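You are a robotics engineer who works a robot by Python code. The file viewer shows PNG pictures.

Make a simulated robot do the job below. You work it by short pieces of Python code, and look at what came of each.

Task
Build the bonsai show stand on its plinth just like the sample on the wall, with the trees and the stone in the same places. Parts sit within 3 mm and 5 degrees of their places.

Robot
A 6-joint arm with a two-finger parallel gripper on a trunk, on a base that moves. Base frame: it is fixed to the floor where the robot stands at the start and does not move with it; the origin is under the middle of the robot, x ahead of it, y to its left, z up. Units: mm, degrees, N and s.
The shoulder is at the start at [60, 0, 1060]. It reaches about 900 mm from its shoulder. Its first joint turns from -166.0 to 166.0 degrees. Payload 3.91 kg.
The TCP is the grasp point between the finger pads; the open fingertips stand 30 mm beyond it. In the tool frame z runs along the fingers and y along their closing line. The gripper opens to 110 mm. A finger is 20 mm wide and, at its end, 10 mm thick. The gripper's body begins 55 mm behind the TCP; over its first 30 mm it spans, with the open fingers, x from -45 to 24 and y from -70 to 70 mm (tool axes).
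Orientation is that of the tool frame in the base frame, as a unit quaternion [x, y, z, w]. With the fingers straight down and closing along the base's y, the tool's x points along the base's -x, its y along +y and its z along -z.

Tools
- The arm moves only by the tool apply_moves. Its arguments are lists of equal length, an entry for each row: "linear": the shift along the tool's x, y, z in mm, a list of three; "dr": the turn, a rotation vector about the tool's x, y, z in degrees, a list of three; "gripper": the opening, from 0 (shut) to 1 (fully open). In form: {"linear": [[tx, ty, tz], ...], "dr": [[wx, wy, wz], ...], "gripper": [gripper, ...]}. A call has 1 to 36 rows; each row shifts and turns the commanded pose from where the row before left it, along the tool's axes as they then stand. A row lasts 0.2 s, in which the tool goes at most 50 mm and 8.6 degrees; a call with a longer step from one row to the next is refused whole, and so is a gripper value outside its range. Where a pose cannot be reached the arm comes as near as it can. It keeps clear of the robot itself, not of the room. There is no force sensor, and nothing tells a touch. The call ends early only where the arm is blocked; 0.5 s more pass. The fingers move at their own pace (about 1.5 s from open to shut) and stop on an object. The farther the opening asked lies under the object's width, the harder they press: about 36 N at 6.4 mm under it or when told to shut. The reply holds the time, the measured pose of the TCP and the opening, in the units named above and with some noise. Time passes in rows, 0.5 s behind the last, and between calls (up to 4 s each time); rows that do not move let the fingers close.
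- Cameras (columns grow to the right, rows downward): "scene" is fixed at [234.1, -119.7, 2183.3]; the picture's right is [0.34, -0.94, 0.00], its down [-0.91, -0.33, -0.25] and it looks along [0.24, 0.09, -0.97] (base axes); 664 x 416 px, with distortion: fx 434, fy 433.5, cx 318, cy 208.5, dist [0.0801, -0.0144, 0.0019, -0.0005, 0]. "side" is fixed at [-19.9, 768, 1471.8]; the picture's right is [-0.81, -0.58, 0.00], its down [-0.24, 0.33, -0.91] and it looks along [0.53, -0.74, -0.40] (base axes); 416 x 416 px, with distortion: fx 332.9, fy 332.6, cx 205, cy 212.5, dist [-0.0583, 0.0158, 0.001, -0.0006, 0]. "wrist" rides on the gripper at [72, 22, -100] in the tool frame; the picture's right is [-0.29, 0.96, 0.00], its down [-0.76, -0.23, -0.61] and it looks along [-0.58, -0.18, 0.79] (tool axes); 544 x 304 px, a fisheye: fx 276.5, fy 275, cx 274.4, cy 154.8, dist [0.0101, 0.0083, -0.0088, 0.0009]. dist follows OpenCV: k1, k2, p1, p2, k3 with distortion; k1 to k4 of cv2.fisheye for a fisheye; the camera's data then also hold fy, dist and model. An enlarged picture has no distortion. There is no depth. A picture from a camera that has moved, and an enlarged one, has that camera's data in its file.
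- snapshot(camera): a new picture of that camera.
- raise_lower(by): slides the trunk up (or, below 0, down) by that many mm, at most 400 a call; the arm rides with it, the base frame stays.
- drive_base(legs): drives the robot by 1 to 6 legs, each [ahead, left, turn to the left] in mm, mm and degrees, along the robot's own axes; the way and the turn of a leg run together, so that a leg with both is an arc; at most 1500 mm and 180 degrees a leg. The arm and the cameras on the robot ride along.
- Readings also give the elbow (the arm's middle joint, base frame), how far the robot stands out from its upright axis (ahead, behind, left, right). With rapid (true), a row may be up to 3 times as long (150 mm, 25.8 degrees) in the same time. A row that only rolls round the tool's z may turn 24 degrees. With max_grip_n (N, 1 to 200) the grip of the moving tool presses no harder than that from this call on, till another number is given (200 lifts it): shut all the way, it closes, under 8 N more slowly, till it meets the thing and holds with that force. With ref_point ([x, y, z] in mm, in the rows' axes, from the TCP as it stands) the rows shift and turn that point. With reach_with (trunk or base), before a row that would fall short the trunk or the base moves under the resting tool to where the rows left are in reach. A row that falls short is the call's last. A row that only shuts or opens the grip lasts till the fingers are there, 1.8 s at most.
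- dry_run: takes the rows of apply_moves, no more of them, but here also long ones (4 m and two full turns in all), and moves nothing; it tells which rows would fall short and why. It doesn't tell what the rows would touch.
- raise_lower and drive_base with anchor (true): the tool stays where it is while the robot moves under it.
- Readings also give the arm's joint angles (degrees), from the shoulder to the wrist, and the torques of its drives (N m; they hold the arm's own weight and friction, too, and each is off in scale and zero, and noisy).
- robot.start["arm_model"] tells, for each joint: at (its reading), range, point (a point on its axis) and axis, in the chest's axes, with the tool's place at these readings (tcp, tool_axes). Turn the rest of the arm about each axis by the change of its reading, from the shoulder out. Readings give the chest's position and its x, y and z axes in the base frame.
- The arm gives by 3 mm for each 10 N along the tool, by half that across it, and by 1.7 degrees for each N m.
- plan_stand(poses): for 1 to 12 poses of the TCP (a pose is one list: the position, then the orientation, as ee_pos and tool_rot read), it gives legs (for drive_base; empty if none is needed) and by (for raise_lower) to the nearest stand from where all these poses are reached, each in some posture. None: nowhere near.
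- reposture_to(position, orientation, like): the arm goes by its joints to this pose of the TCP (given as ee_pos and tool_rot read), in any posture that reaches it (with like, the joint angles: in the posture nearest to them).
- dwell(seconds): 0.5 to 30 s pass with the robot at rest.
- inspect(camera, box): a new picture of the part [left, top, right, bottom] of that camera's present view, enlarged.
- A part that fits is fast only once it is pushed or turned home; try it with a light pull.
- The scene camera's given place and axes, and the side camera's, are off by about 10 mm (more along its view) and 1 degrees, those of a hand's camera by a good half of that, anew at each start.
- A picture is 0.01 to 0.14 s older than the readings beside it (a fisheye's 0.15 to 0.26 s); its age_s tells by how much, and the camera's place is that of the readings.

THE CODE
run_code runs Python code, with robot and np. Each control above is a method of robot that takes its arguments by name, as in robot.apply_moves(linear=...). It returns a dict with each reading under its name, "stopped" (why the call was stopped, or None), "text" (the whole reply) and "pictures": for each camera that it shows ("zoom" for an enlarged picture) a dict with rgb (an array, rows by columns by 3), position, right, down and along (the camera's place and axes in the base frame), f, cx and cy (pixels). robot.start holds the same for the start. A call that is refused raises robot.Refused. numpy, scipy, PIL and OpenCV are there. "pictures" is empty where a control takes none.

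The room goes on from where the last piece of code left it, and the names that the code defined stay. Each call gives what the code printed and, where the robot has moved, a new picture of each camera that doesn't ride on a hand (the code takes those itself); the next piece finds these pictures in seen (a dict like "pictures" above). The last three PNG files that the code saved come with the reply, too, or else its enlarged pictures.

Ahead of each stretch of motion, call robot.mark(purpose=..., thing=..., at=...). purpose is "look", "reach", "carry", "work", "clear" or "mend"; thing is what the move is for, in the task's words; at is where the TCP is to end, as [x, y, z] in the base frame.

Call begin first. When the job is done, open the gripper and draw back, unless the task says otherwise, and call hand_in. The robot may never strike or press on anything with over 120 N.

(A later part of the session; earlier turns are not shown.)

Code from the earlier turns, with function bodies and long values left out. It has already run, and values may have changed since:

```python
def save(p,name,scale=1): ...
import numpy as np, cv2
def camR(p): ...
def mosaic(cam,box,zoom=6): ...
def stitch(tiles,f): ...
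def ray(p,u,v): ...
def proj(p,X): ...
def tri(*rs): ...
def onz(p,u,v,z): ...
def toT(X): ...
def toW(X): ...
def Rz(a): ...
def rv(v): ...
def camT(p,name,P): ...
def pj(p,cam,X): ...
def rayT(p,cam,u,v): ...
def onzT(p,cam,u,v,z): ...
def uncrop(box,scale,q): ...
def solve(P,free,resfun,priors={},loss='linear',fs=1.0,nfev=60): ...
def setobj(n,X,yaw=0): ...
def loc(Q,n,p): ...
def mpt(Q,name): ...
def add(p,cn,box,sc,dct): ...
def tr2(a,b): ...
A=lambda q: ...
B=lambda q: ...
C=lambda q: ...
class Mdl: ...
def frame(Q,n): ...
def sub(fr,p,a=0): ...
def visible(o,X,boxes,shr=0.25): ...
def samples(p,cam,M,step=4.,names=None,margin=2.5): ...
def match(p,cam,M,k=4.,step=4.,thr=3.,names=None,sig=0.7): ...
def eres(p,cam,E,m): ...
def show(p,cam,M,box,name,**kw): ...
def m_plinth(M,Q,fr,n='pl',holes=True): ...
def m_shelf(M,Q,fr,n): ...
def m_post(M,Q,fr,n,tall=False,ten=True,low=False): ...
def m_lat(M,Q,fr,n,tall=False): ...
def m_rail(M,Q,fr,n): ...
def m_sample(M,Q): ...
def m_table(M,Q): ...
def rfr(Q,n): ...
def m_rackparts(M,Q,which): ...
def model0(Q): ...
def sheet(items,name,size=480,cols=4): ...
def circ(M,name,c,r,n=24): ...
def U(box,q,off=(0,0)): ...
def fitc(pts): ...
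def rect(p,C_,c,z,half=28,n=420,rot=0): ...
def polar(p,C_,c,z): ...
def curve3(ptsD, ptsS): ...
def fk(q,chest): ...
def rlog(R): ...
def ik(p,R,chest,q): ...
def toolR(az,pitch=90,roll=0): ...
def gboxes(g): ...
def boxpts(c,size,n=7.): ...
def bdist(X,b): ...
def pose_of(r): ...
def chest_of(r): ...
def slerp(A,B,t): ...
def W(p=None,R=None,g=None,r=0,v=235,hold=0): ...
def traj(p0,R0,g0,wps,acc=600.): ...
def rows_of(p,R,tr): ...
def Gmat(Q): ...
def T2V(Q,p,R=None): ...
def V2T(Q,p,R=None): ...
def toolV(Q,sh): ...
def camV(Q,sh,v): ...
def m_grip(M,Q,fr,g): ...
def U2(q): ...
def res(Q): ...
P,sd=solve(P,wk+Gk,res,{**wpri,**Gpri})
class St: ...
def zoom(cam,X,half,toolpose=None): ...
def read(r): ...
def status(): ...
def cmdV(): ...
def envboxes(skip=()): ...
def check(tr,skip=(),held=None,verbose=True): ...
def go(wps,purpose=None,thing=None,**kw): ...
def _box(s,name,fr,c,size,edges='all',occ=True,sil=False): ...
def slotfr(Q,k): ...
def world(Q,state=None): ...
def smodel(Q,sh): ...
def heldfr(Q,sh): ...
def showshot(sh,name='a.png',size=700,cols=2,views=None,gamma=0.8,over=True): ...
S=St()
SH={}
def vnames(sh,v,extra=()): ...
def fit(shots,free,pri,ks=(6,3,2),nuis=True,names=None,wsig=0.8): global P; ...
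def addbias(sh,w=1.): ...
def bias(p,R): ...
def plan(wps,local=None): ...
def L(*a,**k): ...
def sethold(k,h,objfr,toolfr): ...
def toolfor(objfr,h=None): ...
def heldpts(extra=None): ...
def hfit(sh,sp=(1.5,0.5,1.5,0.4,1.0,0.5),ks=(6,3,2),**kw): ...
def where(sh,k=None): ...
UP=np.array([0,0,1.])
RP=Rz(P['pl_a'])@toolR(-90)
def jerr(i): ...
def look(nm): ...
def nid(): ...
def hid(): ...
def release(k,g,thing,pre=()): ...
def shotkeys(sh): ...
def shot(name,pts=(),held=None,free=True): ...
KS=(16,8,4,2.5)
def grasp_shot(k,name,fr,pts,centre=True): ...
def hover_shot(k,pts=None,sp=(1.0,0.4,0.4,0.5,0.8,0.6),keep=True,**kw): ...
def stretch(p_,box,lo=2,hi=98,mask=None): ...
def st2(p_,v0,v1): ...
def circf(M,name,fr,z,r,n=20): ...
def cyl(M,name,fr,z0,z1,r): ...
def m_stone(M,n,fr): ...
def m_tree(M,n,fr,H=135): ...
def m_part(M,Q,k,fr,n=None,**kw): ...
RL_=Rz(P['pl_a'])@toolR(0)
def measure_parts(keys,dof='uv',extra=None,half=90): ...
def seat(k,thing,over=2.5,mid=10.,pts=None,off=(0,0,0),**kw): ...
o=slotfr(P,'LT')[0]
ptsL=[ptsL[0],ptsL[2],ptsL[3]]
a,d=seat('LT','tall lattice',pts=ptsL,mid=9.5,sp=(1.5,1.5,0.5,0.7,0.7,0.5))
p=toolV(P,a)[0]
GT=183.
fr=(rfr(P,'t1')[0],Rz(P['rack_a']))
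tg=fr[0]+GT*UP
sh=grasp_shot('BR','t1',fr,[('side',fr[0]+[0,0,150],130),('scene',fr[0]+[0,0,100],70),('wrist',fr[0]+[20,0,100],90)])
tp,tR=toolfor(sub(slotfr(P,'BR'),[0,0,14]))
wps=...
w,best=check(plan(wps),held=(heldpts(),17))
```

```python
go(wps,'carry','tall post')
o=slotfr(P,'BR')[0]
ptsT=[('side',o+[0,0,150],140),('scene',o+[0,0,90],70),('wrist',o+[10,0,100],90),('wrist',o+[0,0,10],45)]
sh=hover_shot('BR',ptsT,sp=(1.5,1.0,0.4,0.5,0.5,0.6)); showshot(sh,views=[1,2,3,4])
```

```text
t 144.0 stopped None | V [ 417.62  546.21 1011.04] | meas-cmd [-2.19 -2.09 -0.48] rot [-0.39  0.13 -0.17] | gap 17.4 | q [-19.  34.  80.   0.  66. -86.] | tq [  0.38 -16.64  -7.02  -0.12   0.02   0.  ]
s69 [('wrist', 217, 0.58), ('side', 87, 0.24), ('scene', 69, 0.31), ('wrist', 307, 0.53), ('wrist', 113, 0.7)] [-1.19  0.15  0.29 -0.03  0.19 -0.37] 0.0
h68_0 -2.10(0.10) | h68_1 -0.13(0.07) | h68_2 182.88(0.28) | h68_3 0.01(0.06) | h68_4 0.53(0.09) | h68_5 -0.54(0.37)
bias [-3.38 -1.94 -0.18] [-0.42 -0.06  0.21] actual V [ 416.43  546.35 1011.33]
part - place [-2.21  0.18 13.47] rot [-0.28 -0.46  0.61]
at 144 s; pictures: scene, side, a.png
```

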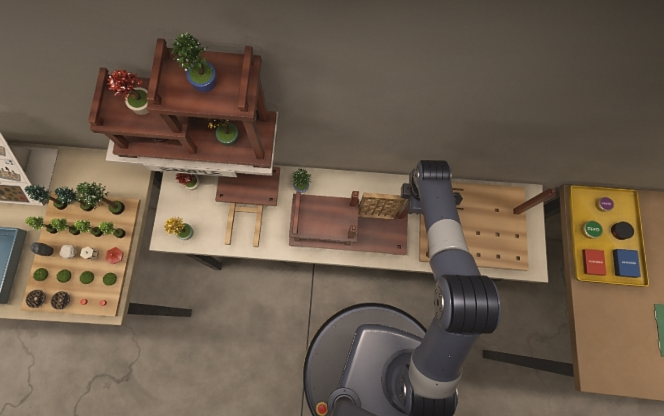

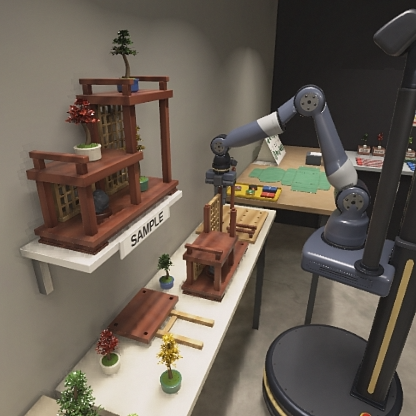

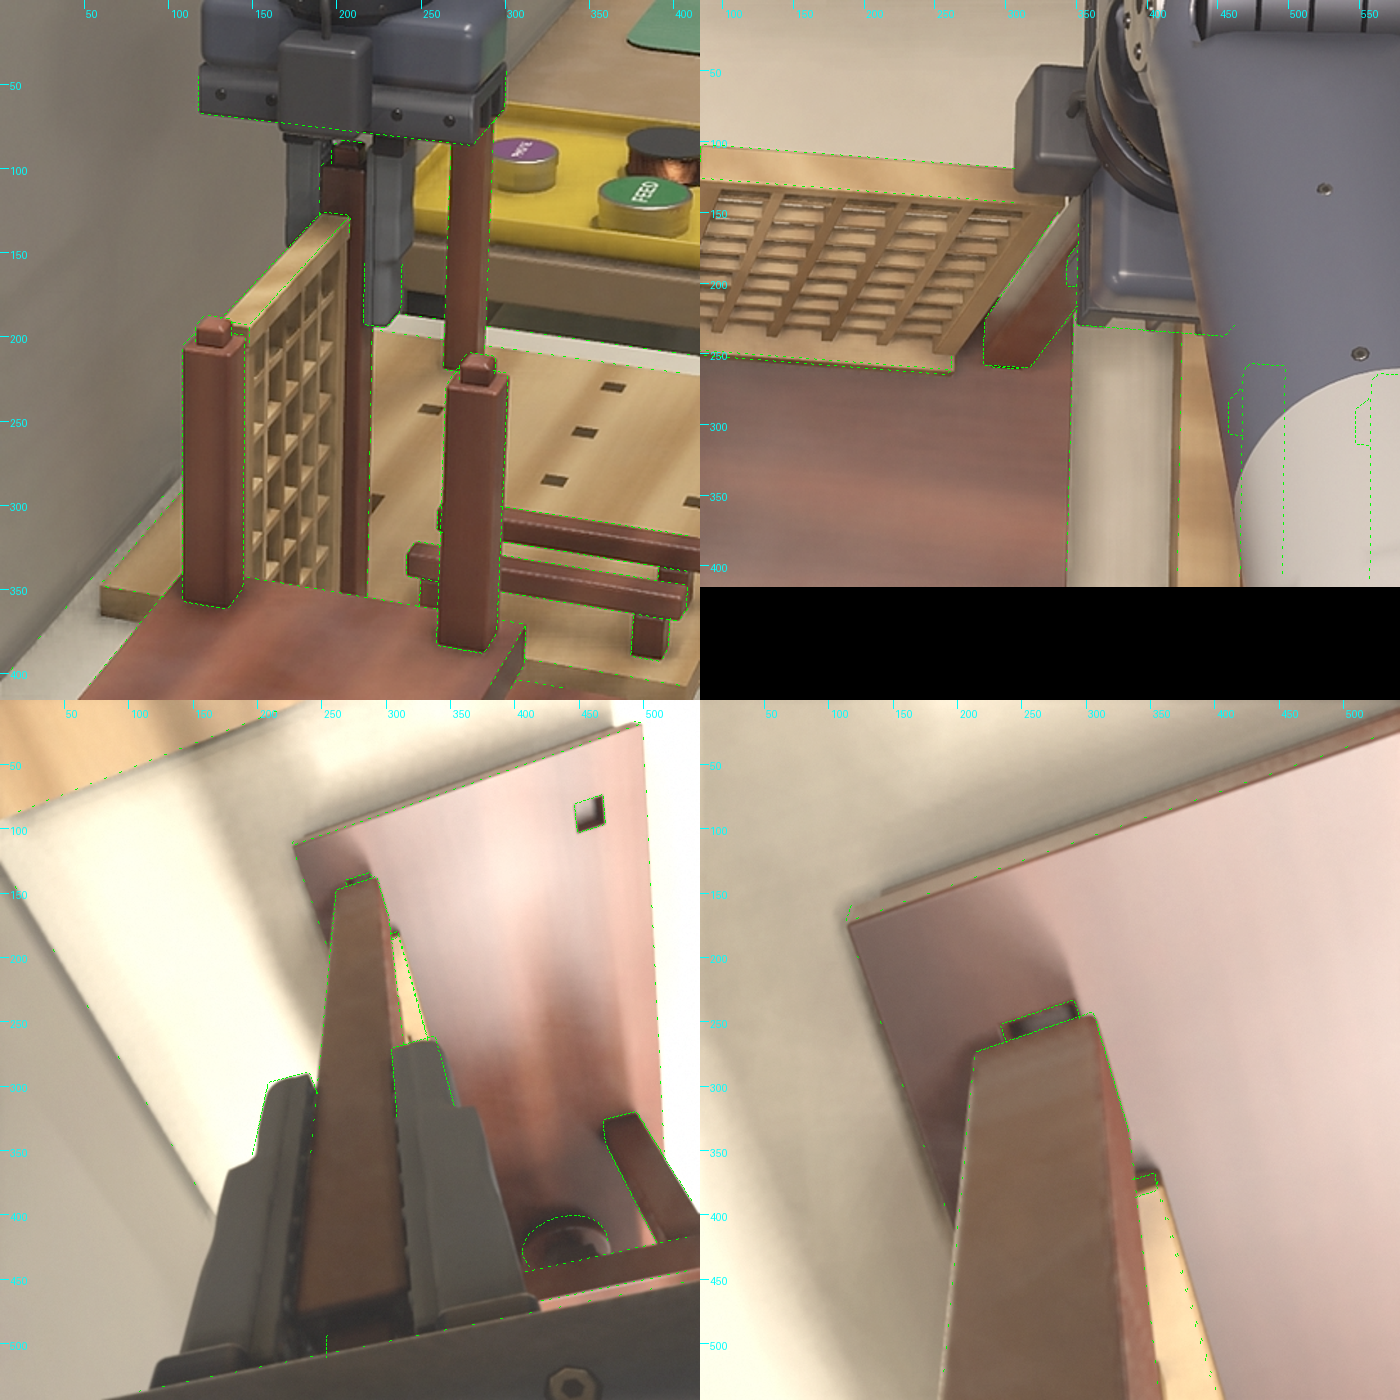

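```python
spT=(1.5,1.0,0.4,0.5,0.5,0.6)
tp,tR=toolfor(sub(slotfr(P,'BR'),[0,0,11]))
go([L(tp,tR,v=25,hold=3)],'carry','tall post')
sh=hover_shot('BR',ptsT,sp=spT)
a,d=seat('BR','tall post',pts=ptsT,mid=9.3,sp=spT); assert abs(d[2])<1.5
release('BR',42,'tall post')
p=toolV(P,a)[0]
fr=(rfr(P,'t2')[0],Rz(P['rack_a'])); tg=fr[0]+GT*UP
wps=[L(p+[55,0,3],RL_,42,r=25,v=200),W(tg+[-70,-2,4],r=40),W(tg,v=120),W(g=0)]
w,best=check(plan(wps)[:-1]); assert min(v[0] for v in best.values())>5
go(wps,'reach','tall post')
sh=grasp_shot('FR','t2',fr,[('side',fr[0]+[0,0,150],130),('scene',fr[0]+[0,0,100],70),('wrist',fr[0]+[20,0,100],90)])
tp,tR=toolfor(sub(slotfr(P,'FR'),[0,0,14]))
wps=[L(tg+14*UP,v=80,r=6),W(tg+58*UP+[-8,-4,0],r=25),W([480,465,tg[2]+58],r=35),W(tp+[4,1,16],tR,r=12,v=150),W(tp,v=60,hold=3)]
w,best=check(plan(wps),held=(heldpts(),17)); assert min(v[0] for k,v in best.items() if k[0]!='rack')>4
go(wps,'carry','tall post')
o=slotfr(P,'FR')[0]
ptsT=[('side',o+[0,0,130],140),('scene',o+[0,0,90],70),('wrist',o+[10,0,100],90),('wrist',o+[0,0,10],45)]
sh=hover_shot('FR',ptsT,sp=spT); showshot(sh,views=[1,2,3,4])
```

```text
t 144.8 stopped None | V [ 421.47  545.86 1009.04] | meas-cmd [-2.02 -1.31  0.02] rot [-0.39 -0.3   0.1 ] | gap 17.4 | q [-18.  34.  81.   0.  65. -86.] | tq [ -0.33 -16.04  -7.47  -0.14  -0.03   0.08]
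s70 [('wrist', 222, 0.74), ('side', 87, 0.16), ('scene', 67, 0.35), ('wrist', 306, 0.47), ('wrist', 110, 0.76)] [-1.02 -0.97  0.71  0.17  0.24 -0.24] 0.06
h68_0 -2.08(0.09) | h68_1 -0.14(0.07) | h68_2 182.89(0.27) | h68_3 0.13(0.05) | h68_4 0.14(0.09) | h68_5 -0.39(0.36)
bias [-3.04 -2.28  0.73] [-0.22 -0.54  0.34] actual V [ 420.45  544.89 1009.75]
part - place [ 1.88  0.33 11.88] rot [ 0.33 -0.09 -0.02]
t 146.3 stopped None | V [421.96 546.13 996.04] | meas-cmd [ 0.06 -1.77  1.4 ] rot [-0.06  0.09 -0.02] | gap 17.4 | q [-18.  35.  81.   1.  63. -87.] | tq [ -0.02 -13.66  -5.28  -0.31  -0.18   0.07]
s71 [('wrist', 216, 0.62), ('side', 83, 0.16), ('scene', 62, 0.38), ('wrist', 294, 0.55), ('wrist', 106, 1.06)] [-1.67 -0.65  1.57  0.03  0.15 -0.34] 0.05
h68_0 -2.02(0.12) | h68_1 -0.17(0.08) | h68_2 182.93(0.27) | h68_3 0.14(0.06) | h68_4 0.06(0.10) | h68_5 -0.77(0.38)
part - place [-0.04  0.5  -0.27] rot [0.2  0.56 0.36]
tool - seat [ 1.43 -0.13 -0.25]
t 147.3 stopped None | V [420.97 545.57 993.84] | meas-cmd [-0.93 -2.32 -0.8 ] rot [-0.13  0.1   0.05] | gap 42.4 | q [-18.  36.  81.   1.  63. -87.] | tq [ -0.63 -16.86  -6.79  -0.12   0.01   0.08]
rows 11 ik 0.0 qend [  18.   60.   39.    1.   81. -123.] maxstep [5. 4. 7. 0. 3. 5.] near {'@LT': (22.7, 'rail', 0), 't2t': (12.8, 'car', 10), '@BRt': (10.9, 'rail', 0), '@BR': (9.8, 'tip', 0), 't2': (8.9, 'tip', 10)}
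t 151.4 stopped None | V [784.34 597.03 982.51] | meas-cmd [-2.19 -2.57 -1.65] rot [-0.45  0.12  0.09] | gap 17.4 | q [  17.   60.   39.    0.   81. -123.] | tq [ -0.8  -23.21  -8.43  -0.07  -0.02   0.05]
s72 [('wrist', 224, 0.28), ('side', 53, 0.24), ('scene', 44, 0.34), ('wrist', 217, 0.43)] [ 0.61 -0.02  1.12  0.08  0.16 -0.24] 0.18

bias [-1.58 -2.59 -0.53] [-0.36 -0.03  0.33] actual V [784.96 597.01 983.64]
in hand [  3.09   0.25 182.71]
rows 16 ik 0.0 qend [-19.  22.  99.   1.  59. -86.] maxstep [ 5.  7. 11.  0.  5.  5.] near {'r2': (19.1, 'held', 7), 'r1': (18.5, 'held', 8), 'tab': (16.4, 'held', 0), 'pl': (6.5, 'held', 12), 'rack': (0.2, 'held', 0)}
t 155.3 stopped None | V [ 416.62  448.67 1011.09] | meas-cmd [-0.82 -3.86 -0.38] rot [-0.28 -0.02 -0.01] | gap 17.4 | q [-20.  22.  99.   1.  59. -86.] | tq [  0.   -11.57  -6.82  -0.07  -0.05   0.03]
s74 [('wrist', 227, 0.46), ('side', 137, 0.34), ('scene', 65, 0.42), ('wrist', 298, 0.53), ('wrist', 92, 0.66)] [-1.66  0.34  0.52  0.09  0.12 -0.44] 0.23
h73_0 2.43(0.10) | h73_1 0.41(0.07) | h73_2 182.00(0.28) | h73_3 -0.39(0.05) | h73_4 0.17(0.10) | h73_5 0.04(0.38)
bias [-2.48 -3.51  0.14] [-0.19 -0.15  0.43] actual V [ 414.97  449.02 1011.61]
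part - place [-0.81 -1.32 14.61] rot [-0.32 -0.07  0.16]
at 155 s; pictures: scene, side, a.png
```

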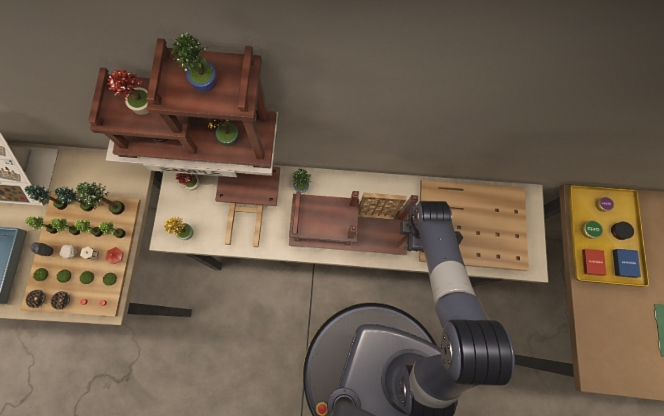

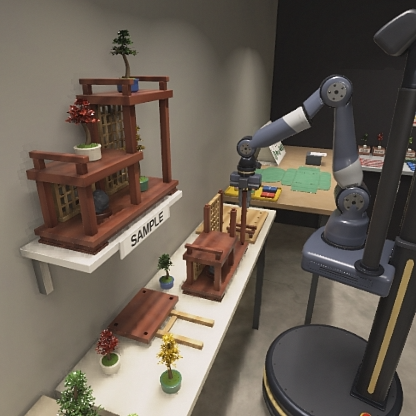

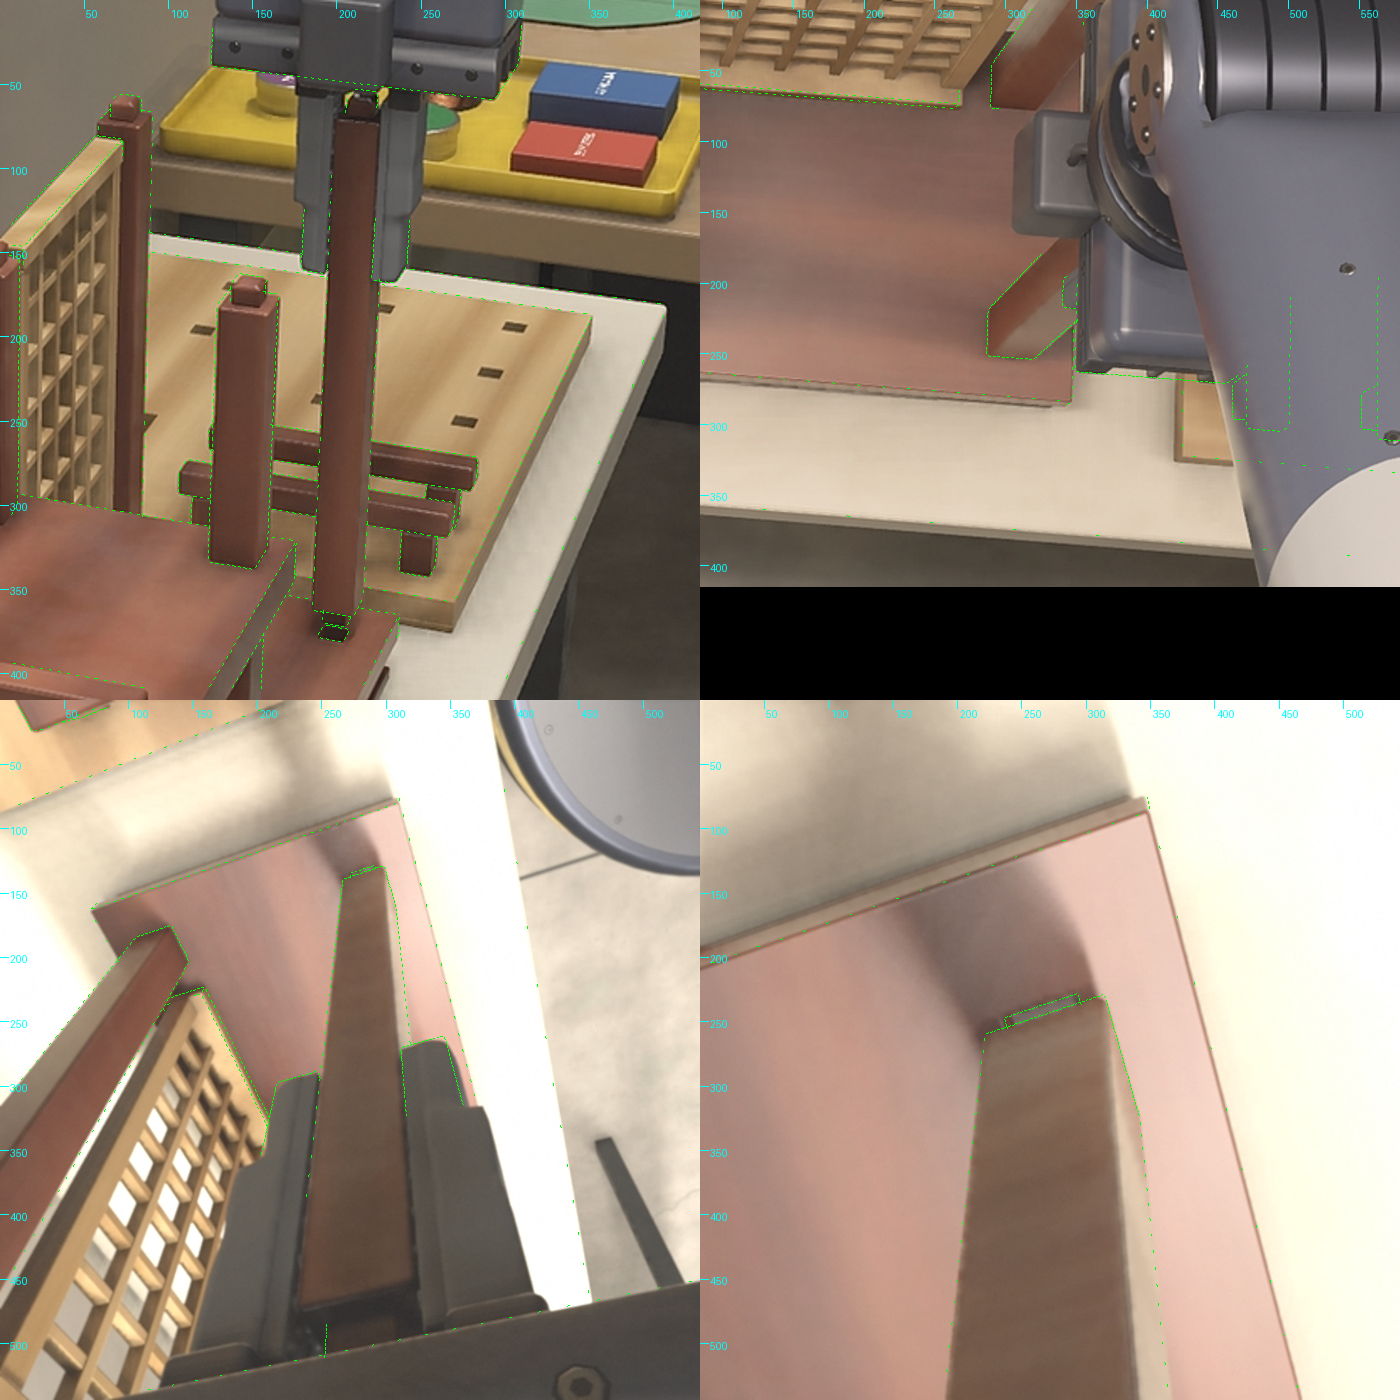

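```python
def shift_to(sh,k,dz,off=(0,0,0)):
    p,R=heldfr(P,sh); return toolV(P,sh)[0]+(sub(slotfr(P,k),off)[0]+dz*UP-p)
go([L(shift_to(sh,'FR',11),v=25,hold=3)],'carry','tall post')
sh=hover_shot('FR',ptsT,sp=spT)
tp=shift_to(sh,'FR',0)
go([L(tp+9.3*UP,v=25,r=1),L(tp-2.5*UP,v=25,hold=2)],'work','tall post')
a=hover_shot('FR',ptsT,sp=spT,keep=False); d=toolV(P,a)[0]-tp; print(d); assert abs(d[2])<1.5
release('FR',42,'tall post')
p=toolV(P,a)[0]
```

```text
t 156.2 stopped None | V [ 416.85  450.58 1007.59] | meas-cmd [-1.41 -3.26 -0.27] rot [-0.15 -0.04  0.03] | gap 17.4 | q [-19.  22.  99.   1.  58. -86.] | tq [ -0.22 -12.18  -6.6   -0.1   -0.06   0.02]
s75 [('wrist', 241, 0.55), ('side', 135, 0.25), ('scene', 63, 0.17), ('wrist', 297, 0.44), ('wrist', 89, 0.32)] [-0.31 -0.04 -0.14  0.02  0.21 -0.23] 0.2
h73_0 2.18(0.09) | h73_1 0.28(0.07) | h73_2 182.83(0.28) | h73_3 -0.34(0.05) | h73_4 0.07(0.10) | h73_5 0.01(0.37)
bias [-1.72 -3.3  -0.42] [-0.13 -0.25  0.25] actual V [ 416.54  450.54 1007.44]
part - place [0.83 0.55 9.62] rot [-0.2  -0.08  0.01]
t 157.3 stopped None | V [416.51 451.61 995.99] | meas-cmd [-0.92 -1.69  0.25] rot [-0.43  0.05  0.13] | gap 17.4 | q [-19.  23. 100.   1.  57. -86.] | tq [  0.01 -11.54  -6.21  -0.27  -0.18   0.06]
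s76 [('wrist', 256, 0.54), ('side', 130, 0.25), ('scene', 52, 0.23), ('wrist', 300, 0.47), ('wrist', 62, 0.42)] [-0.55 -1.02  1.33  0.15  0.16 -0.17] 0.23
h73_0 2.31(0.20) | h73_1 0.21(0.10) | h73_2 182.98(0.34) | h73_3 -0.29(0.06) | h73_4 0.14(0.13) | h73_5 0.03(0.42)
part - place [-0.09  0.18 -0.66] rot [-0.31 -0.    0.03]
[ 0.25  0.59 -0.5 ]
t 158.1 stopped None | V [415.58 451.24 995.29] | meas-cmd [-1.85 -2.05 -0.45] rot [-0.4   0.09 -0.01] | gap 42.5 | q [-19.  23. 100.   1.  57. -86.] | tq [ -0.27 -12.59  -6.29  -0.14  -0.01   0.07]
at 158 s; pictures: scene, side, 474_zoom.png, 475_zoom.png, 476_zoom.png
```

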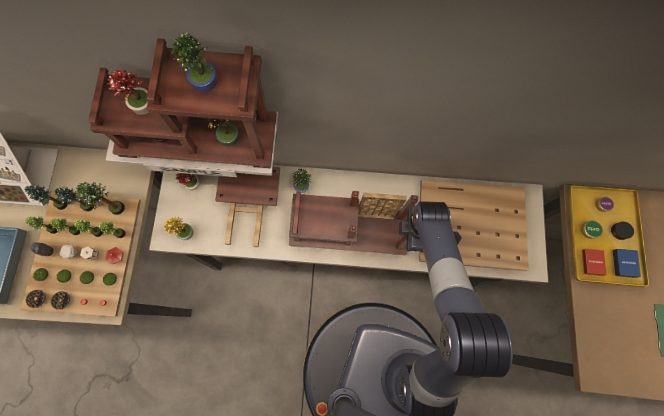

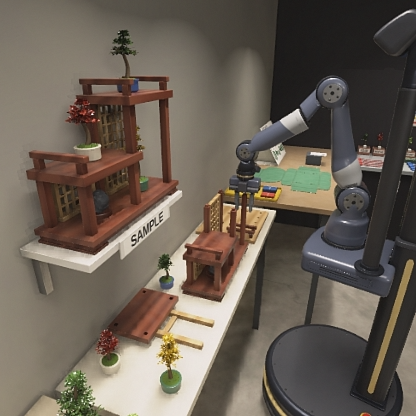

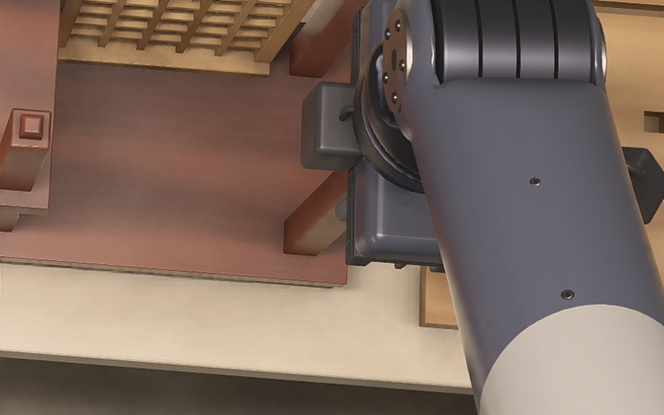

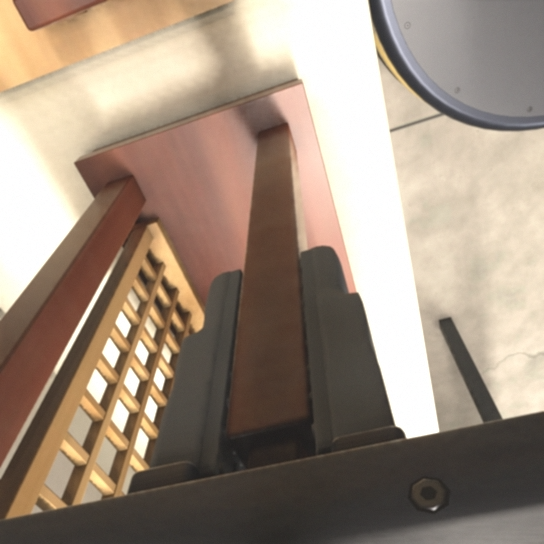

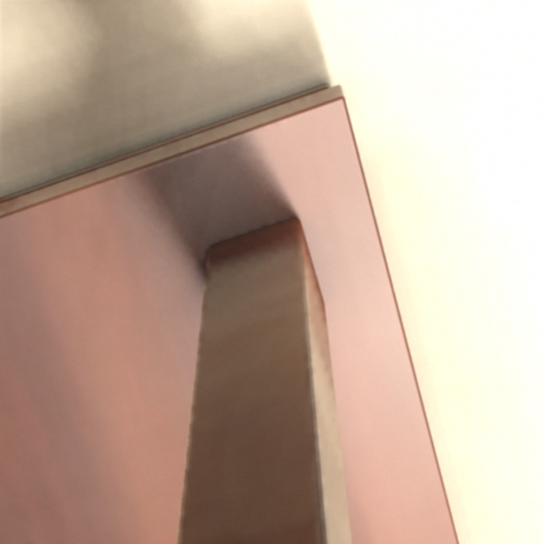

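```python
def allik(p,R,ch):
    out=[]
    d=p-205*R[:,2]-(ch[0]+ch[1]@[60,0,0]); az=np.degrees(np.arctan2(d[1],d[0])); q1=74.2-az
    for j5 in(-120,-40,40,120):
        for j6 in(-60,60):
            for j7 in(-110,0,110):
                q,e=ik(p,R,ch,np.array([q1,50,80,j5,j6,j7],float))
                if e<0.05 and not any(np.abs(q-x).max()<2 for x in out): out.append(q)
    return out
c45=np.sqrt(.5)
keys={'hook0':([-78,675,842],toolR(90,45)),'hook1':([-78,490,842],toolR(90,45)),'preR':([-79,325,810],toolR(90,0,90)),'preL':([-79,325,810],toolR(90,0,-90)),
'midR':([170,400,1075],toolR(90,0,90)),'upR':([336,400,1041],toolR(90,0,90)),'upL':([336,400,1041],toolR(90,0,-90)),'r2':([559,482,839],RP),'RR':([416,498,1105],RP),'RM':([256,498,1105],RP)}
for sp_ in[(170,-30),(230,-40)]:
    ch=(np.array([sp_[0]-16.3,sp_[1]-57.7,1060.]),S.chest[1]); print(sp_)
    for k,(pp,R) in keys.items(): print('  ',k,[q.round(0).tolist() for q in allik(np.array(pp,float),R,ch)])
print(S.chest[0])
save(S.w,'a.png',2); save(SH['s74']['views'][0][0],'b.png',2)
```

```text
(170, -30)
   hook0 [[-40.0, 74.0, 47.0, -47.0, 23.0, -118.0], [-40.0, 74.0, 47.0, 133.0, -23.0, 62.0]]
   hook1 [[-49.0, 57.0, 89.0, -104.0, 24.0, -49.0], [-49.0, 57.0, 89.0, 76.0, -24.0, 131.0]]
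   preR [[-75.0, 82.0, 104.0, 59.0, -93.0, -85.0], [-75.0, 82.0, 104.0, -121.0, 93.0, 95.0]]
   preL [[-75.0, 82.0, 104.0, -121.0, 93.0, -85.0], [-75.0, 82.0, 104.0, 59.0, -93.0, 95.0]]
   midR [[-16.0, 26.0, 133.0, 0.0, -69.0, -90.0]]
   upR [[21.0, 37.0, 123.0, -38.0, -75.0, -78.0], [20.0, 37.0, 123.0, 142.0, 75.0, 102.0]]
   upL [[21.0, 37.0, 123.0, -38.0, -75.0, 102.0], [21.0, 37.0, 123.0, 142.0, 75.0, -78.0]]
   r2 [[21.0, 73.0, 38.0, 0.0, 69.0, -37.0]]
   RR [[9.0, 47.0, 41.0, 0.0, 92.0, -25.0]]
   RM [[-7.0, 38.0, 56.0, 0.0, 86.0, -9.0]]
(230, -40)
   hook0 [[-44.0, 80.0, 34.0, -41.0, 31.0, -123.0], [-44.0, 80.0, 34.0, 139.0, -31.0, 57.0]]
   hook1 [[-55.0, 61.0, 80.0, -87.0, 26.0, -64.0], [-55.0, 61.0, 80.0, 93.0, -26.0, 116.0]]
   preR [[-79.0, 81.0, 95.0, 63.0, -88.0, -94.0], [-78.0, 81.0, 95.0, -117.0, 88.0, 86.0]]
   preL [[-78.0, 81.0, 95.0, -117.0, 88.0, -94.0], [-79.0, 81.0, 95.0, 63.0, -88.0, 86.0]]
   midR [[-30.0, 27.0, 130.0, 15.0, -68.0, -96.0]]
   upR [[8.0, 36.0, 127.0, -25.0, -75.0, -83.0], [8.0, 36.0, 127.0, 155.0, 75.0, 97.0]]
   upL [[8.0, 36.0, 127.0, -25.0, -75.0, 97.0], [8.0, 36.0, 127.0, 155.0, 75.0, -83.0]]
   r2 [[16.0, 69.0, 47.0, 0.0, 64.0, -32.0]]
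   RR [[3.0, 44.0, 46.0, 0.0, 90.0, -19.0]]
   RM [[-13.0, 39.0, 55.0, 0.0, 86.0, -2.0]]
[ 427.19   11.94 1060.  ]
at 158 s; pictures: a.png, b.png
```

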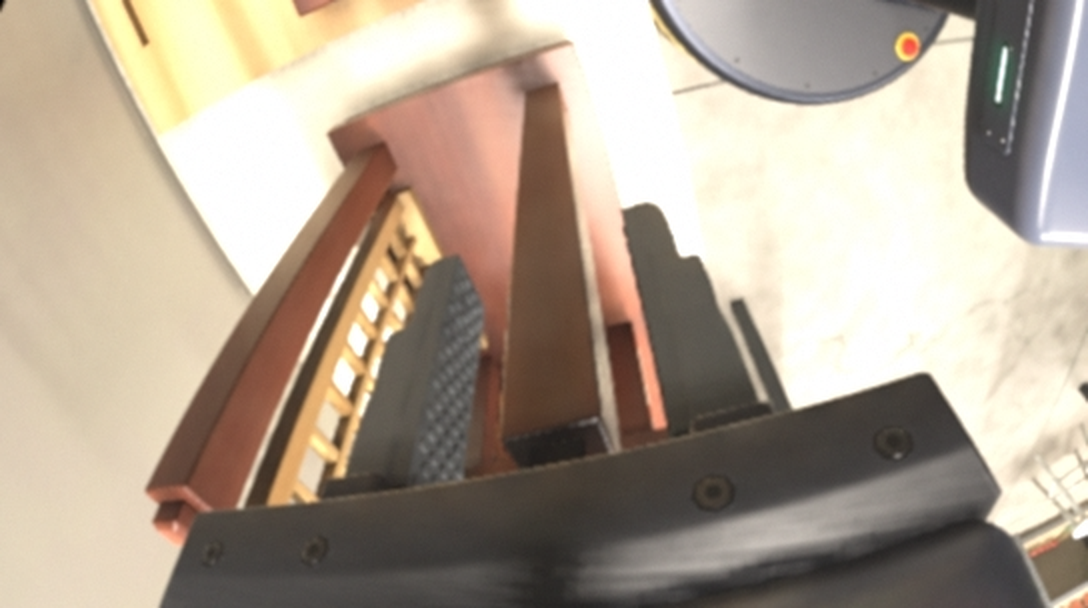

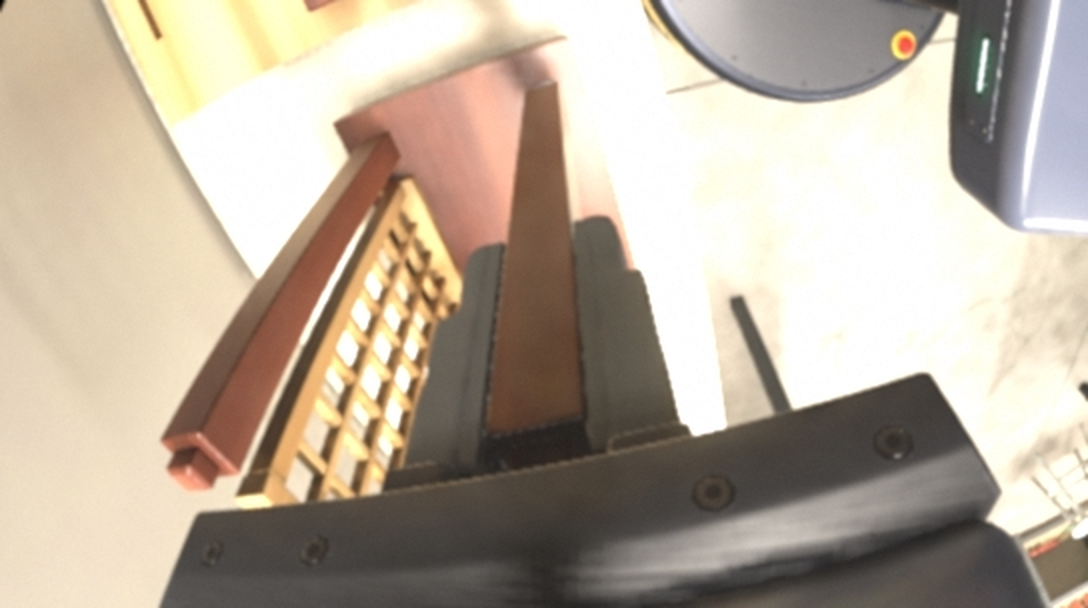

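```python
ch=(np.array([223.7,-77.7,1060.]),S.chest[1])
for k,(pp,R) in {'hook0':([-78,675,842],toolR(90,45)),'hook1':([-78,490,842],toolR(90,45)),'pre':([-140,335,810],toolR(60,0,90)),'gr':([-115,378,810],toolR(60,0,90)),'mid':([-100,380,1080],toolR(60,0,90)),'up':([300,435,1041],toolR(60,0,90)),'back':([275,392,1041],toolR(60,0,90)),'r2':([559,482,839],RP),'RR':([416,498,1105],RP)}.items():
    print(k,[q.round(0).tolist() for q in allik(np.array(pp,float),R,ch) if q[4]>0])
wps=[L(p+[-52,0,8],RL_,42,r=18,v=180),W([335,365,1030],RL_,80)]
w,best=check(plan(wps)); assert min(v[0] for v in best.values())>5
go(wps,'clear','tall post')
off=measure_parts(['BU','FU','BR','FR','LT','lo','RL'],half=130)
```

```text
hook0 [[-46.0, 78.0, 39.0, -45.0, 30.0, -117.0]]
hook1 [[-57.0, 60.0, 82.0, -88.0, 28.0, -61.0]]
pre [[-86.0, 87.0, 61.0, -82.0, 95.0, 58.0]]
gr [[-80.0, 86.0, 63.0, -86.0, 92.0, 59.0]]
mid [[-79.0, 49.0, 81.0, -88.0, 93.0, 40.0]]
up [[-25.0, 37.0, 123.0, -140.0, 75.0, 78.0]]
back [[-32.0, 36.0, 130.0, -133.0, 80.0, 79.0]]
r2 [[17.0, 66.0, 54.0, 0.0, 60.0, -32.0]]
RR [[3.0, 40.0, 52.0, 0.0, 87.0, -18.0]]
rows 5 ik 0.0 qend [-36.  11. 109.   0.  60. -70.] maxstep [5. 5. 5. 0. 1. 5.] near {'@FRt': (12.4, 'fin', 0), '@FR': (8.6, 'tip', 0)}
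t 159.6 stopped None | V [ 335.49  366.08 1028.45] | meas-cmd [-1.46 -2.13 -1.74] rot [-0.07 -0.17  0.1 ] | gap 80.7 | q [-36.  11. 110.   0.  60. -69.] | tq [-0.45 -8.31 -7.   -0.1   0.01  0.1 ]
BU [-0.03 -0.22 -0.06 -0.25] sd [0.04 0.03 0.1  0.22]
FU [-0.02 -0.4   0.07 -1.09] sd [0.04 0.03 0.09 0.2 ]
BR [-0.18  0.65 -0.34 -1.44] sd [0.06 0.07 0.22 0.45]
FR [ 1.42  0.96 -0.58 -1.29] sd [1.4  0.32 0.77 0.38]
LT [ 0.42 -0.2  -0.61  0.14] sd [0.07 0.05 0.11 0.04]
lo [-0.15  0.05  0.14 -0.05] sd [0.03 0.02 0.04 0.02]
RL [ 0.5   0.31 -0.39  0.17] sd [0.04 0.04 0.04 0.06]
at 160 s; pictures: scene, side, 494_zoom.png, 495_zoom.png, 496_zoom.png
```

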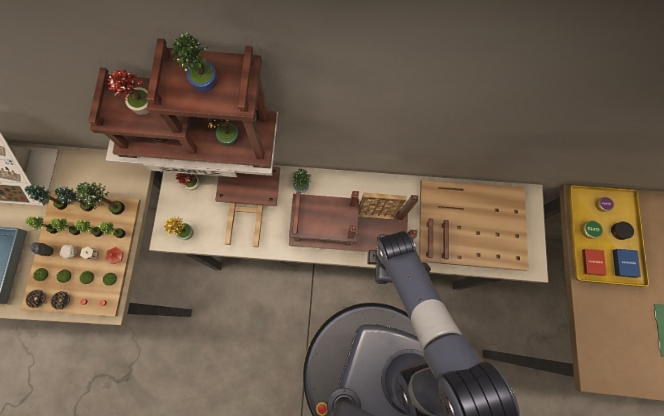

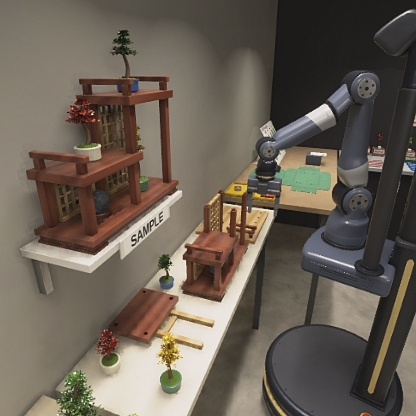

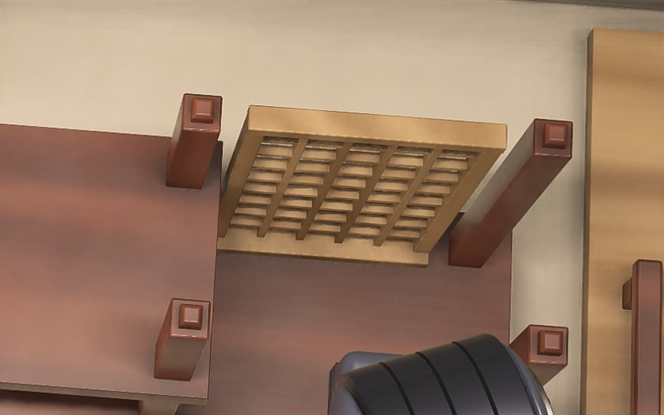

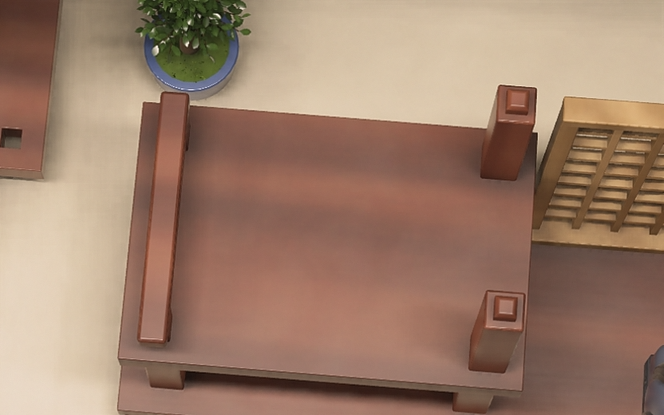

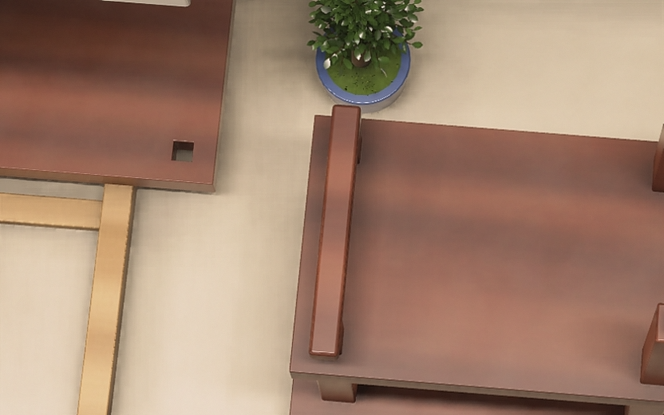

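```python
lib14=r'''
def drive(du,dv,purpose,thing):
    bb=np.array([b[4] for b in S.bt[-25:]]); Rtrue=rv(bb.mean(0))@S.cR; c0=S.chest
    leg=c0[1].T@np.array([du,dv,0.])
    robot.mark(purpose=purpose,thing=thing,at=[round(float(x),1) for x in toW(S.meas[0]+[du,dv,0])])
    r=robot.drive_base(legs=[[float(leg[0]),float(leg[1]),0]]); print(r['text'])
    c1=chest_of(r); D=c1[1]@c0[1].T; dz=rlog(D)[2]
    S.cp,S.cR=toT(r['ee_pos']),Rz(dz)@Rtrue; S.bt_old=S.bt; S.bt=[]; read(r); status()
def rezero(sh):
    p,R=V2T(P,*toolV(P,sh)); S.cp=p; sh['cmd']=(S.cp.copy(),S.cR.copy()); S.bt=[]; addbias(sh)
'''
open('lib14.py','w').write(lib14); exec(lib14)
print(np.array([b[4] for b in S.bt[-25:]]).mean(0))
drive(223.7-S.chest[0][0],-77.7-S.chest[0][1],'reach','upper shelf')
x=T2V(P,S.meas[0])
sh=shot(nid(),[('side',x+[0,0,20],70),('scene',x+[0,0,30],70)]); fit([sh],[],{},ks=(24,)+KS); rezero(sh); showshot(sh)
off=measure_parts(['BU','FU','BR','FR'],half=130)
```

```text
[-0.22 -0.13  0.18]
clock: 161.3
ee_pos: [302.4, -54.7, 1023.5]
tool_rot: [0.794, -0.608, 0.0, -0.001]
finger_gap: 80.7
joint angles: [-35.7, 10.5, 0.0, 109.6, 0.1, 59.8, -69.5]
joint torques: [-1.15, -7.89, -0.25, -6.95, -0.02, 0.07, 0.12]
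elbow: [78.4, -212.8, 1423.2]
trunk travel left (down, up): [-500.0, 90.0]
robot x, y, heading: [-13.8, -236.3, -0.2]
stands out: [375.0, 296.0, 296.0, 296.0]
chest position: [-12.8, -235.6, 1060.4]
chest axes: [[1.0, -0.0016, -0.0005], [0.0016, 1.0, -0.0003], [0.0005, 0.0003, 1.0]]
t 161.3 stopped None | V [ 135.21  277.74 1029.05] | meas-cmd [0. 0. 0.] rot [-0.01  0.1  -0.13] | gap 80.7 | q [-36.  10. 110.   0.  60. -70.] | tq [-1.15 -7.89 -6.95 -0.02  0.07  0.12]
s77 [('wrist', 271, 0.41), ('side', 83, 0.36)] [-4.51 -1.01  0.89  0.1   0.02 -0.18] -0.11

bias [0. 0. 0.] [0.09 0.07 0.05] actual V [ 130.7   276.73 1029.93]
BU [ 0.03 -0.2  -0.17 -0.29] sd [0.05 0.04 0.13 0.29]
FU [ 0.01 -0.38  0.06 -1.2 ] sd [0.05 0.03 0.12 0.26]
BR [-0.17  0.66 -0.32 -1.56] sd [0.07 0.08 0.24 0.53]
FR [-0.15  0.5   0.08 -1.08] sd [0.06 0.05 0.17 0.36]
at 161 s; pictures: scene, side, a.png
```

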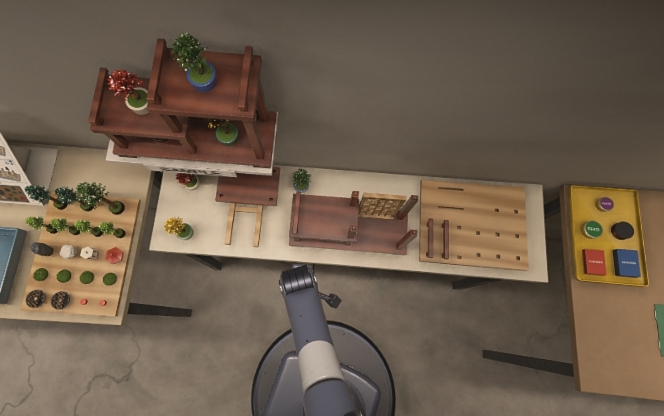

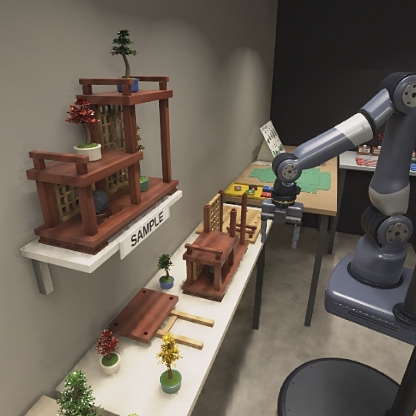

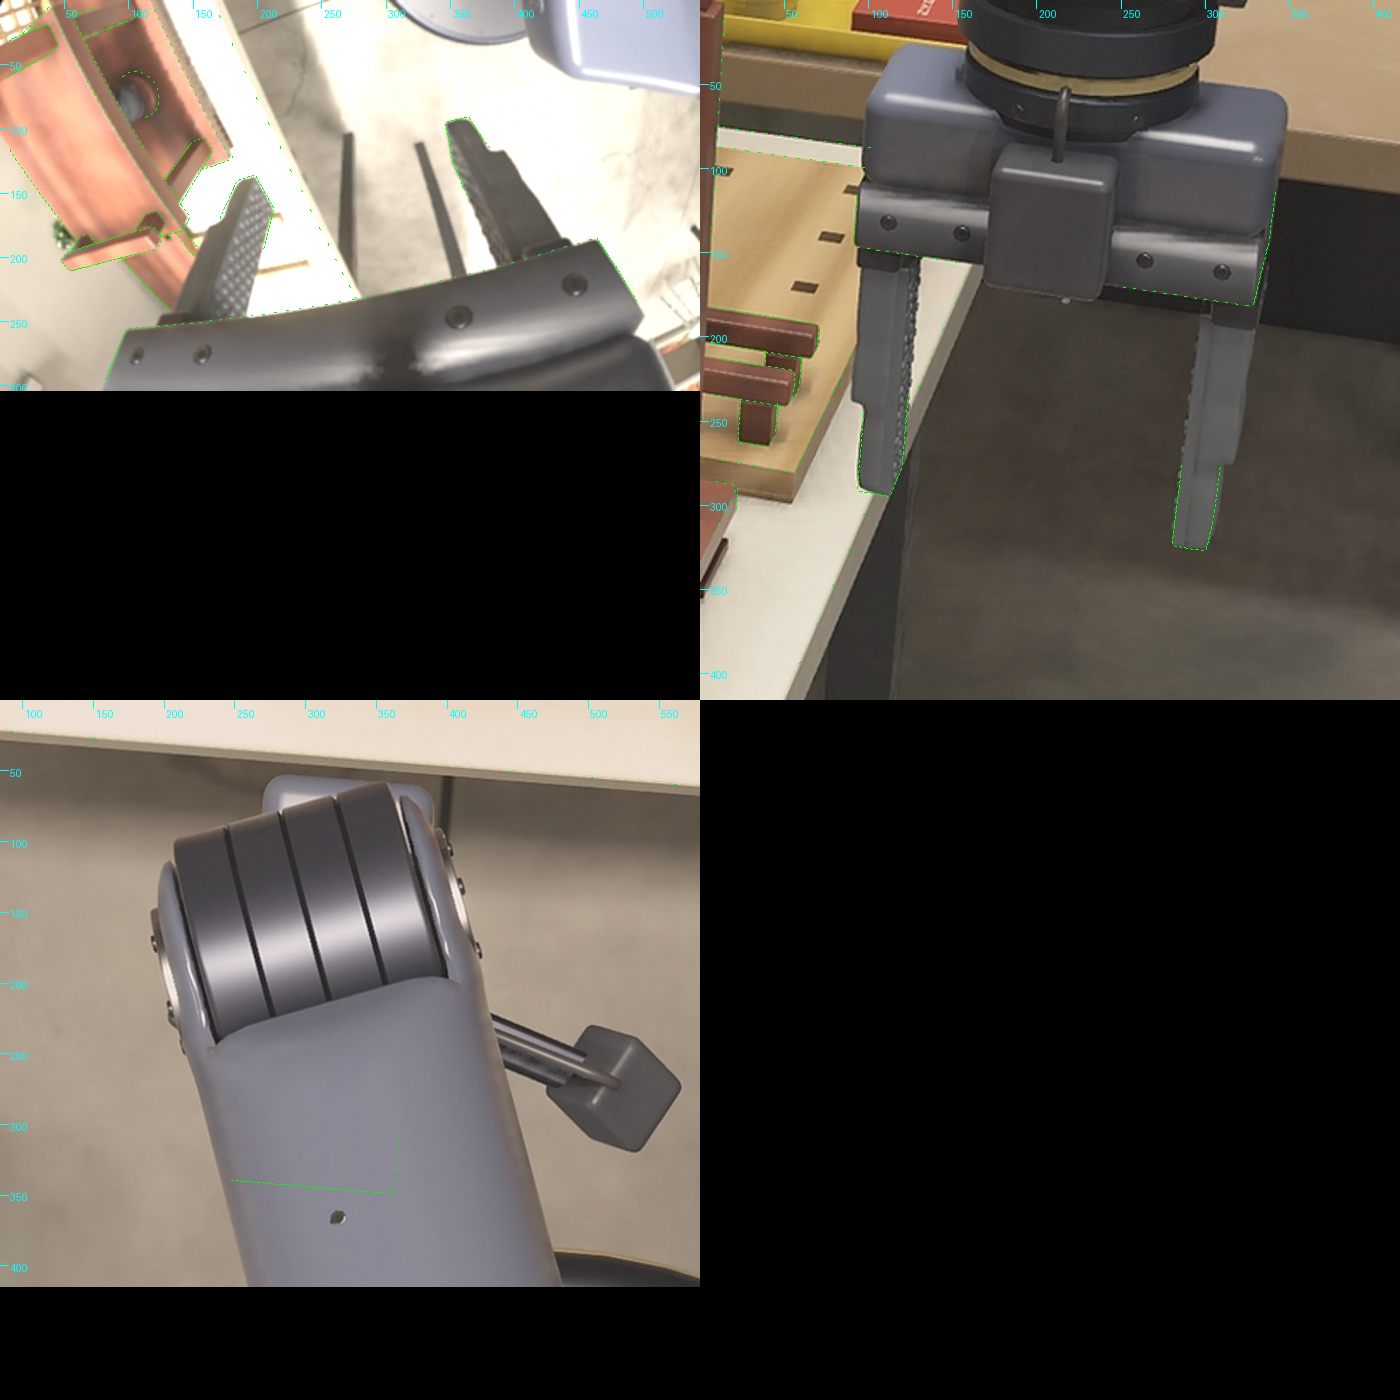

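```python
tv=toolV(P,sh); P['G_u']-=3.0; P[sh['id']+'_n0']+=3.0; rezero(sh)
fr=frame(P,'shB'); RK=fr[1]@toolR(90,45)
def hookp(dv,dz): return sub(fr,[0,P['shW']/2+dv,dz])[0]-RK@np.array([-10,0,30.])
wps=[W([-10,380,950],slerp(RL_,RK,0.6),80,r=90),W(hookp(-110,35),RK,r=60),W(hookp(-12,11),v=120,hold=3)]
tr=plan(wps); w,best=check(tr); print(robot.dry_run(**rows_of(S.cp,S.cR,tr))['text'])
assert w<0.1 and min(v[0] for v in best.values())>8
go(wps,'reach','upper shelf')
x=hookp(-12,11)
sh=shot(nid(),[('side',x+[0,0,0],70),('scene',x+[0,-60,0],70),('wrist',x+[0,20,-25],75)]); fit([sh],[],{},ks=(24,)+KS); addbias(sh); print(toolV(P,sh)[0]-x,rlog(toolV(P,sh)[1]@RK.T)); showshot(sh)
```

```text
bias [0. 0. 0.] [0.09 0.07 0.05] actual V [ 130.7   276.73 1029.93]
rows 21 ik 0.0 qend [ -47.   74.   46.  -49.   29. -112.] maxstep [4. 5. 7. 6. 3. 6.] near {'wall': (20.6, 'tip', 20), 'shB': (10.9, 'tip', 17)}
every row is in reach
t 166.0 stopped None | V [-78.09 662.48 858.93] | meas-cmd [0.17 2.97 1.6 ] rot [-0.07  0.07 -0.11] | gap 80.7 | q [ -46.   74.   45.  -49.   29. -112.] | tq [  0.13 -25.23  -7.47  -0.51  -0.28   0.03]
s78 [('wrist', 175, 0.25), ('side', 65, 0.27), ('scene', 9, 0.26), ('wrist', 140, 0.5)] [ 1.78 -1.49 -0.22  0.05  0.09 -0.22] -0.15

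bias [1.95 1.48 1.38] [ 0.02 -0.05  0.09] actual V [-76.31 661.   858.71]
[1.94 1.48 1.38] [-0.06 -0.12  0.04]
at 166 s; pictures: scene, side, a.png
```

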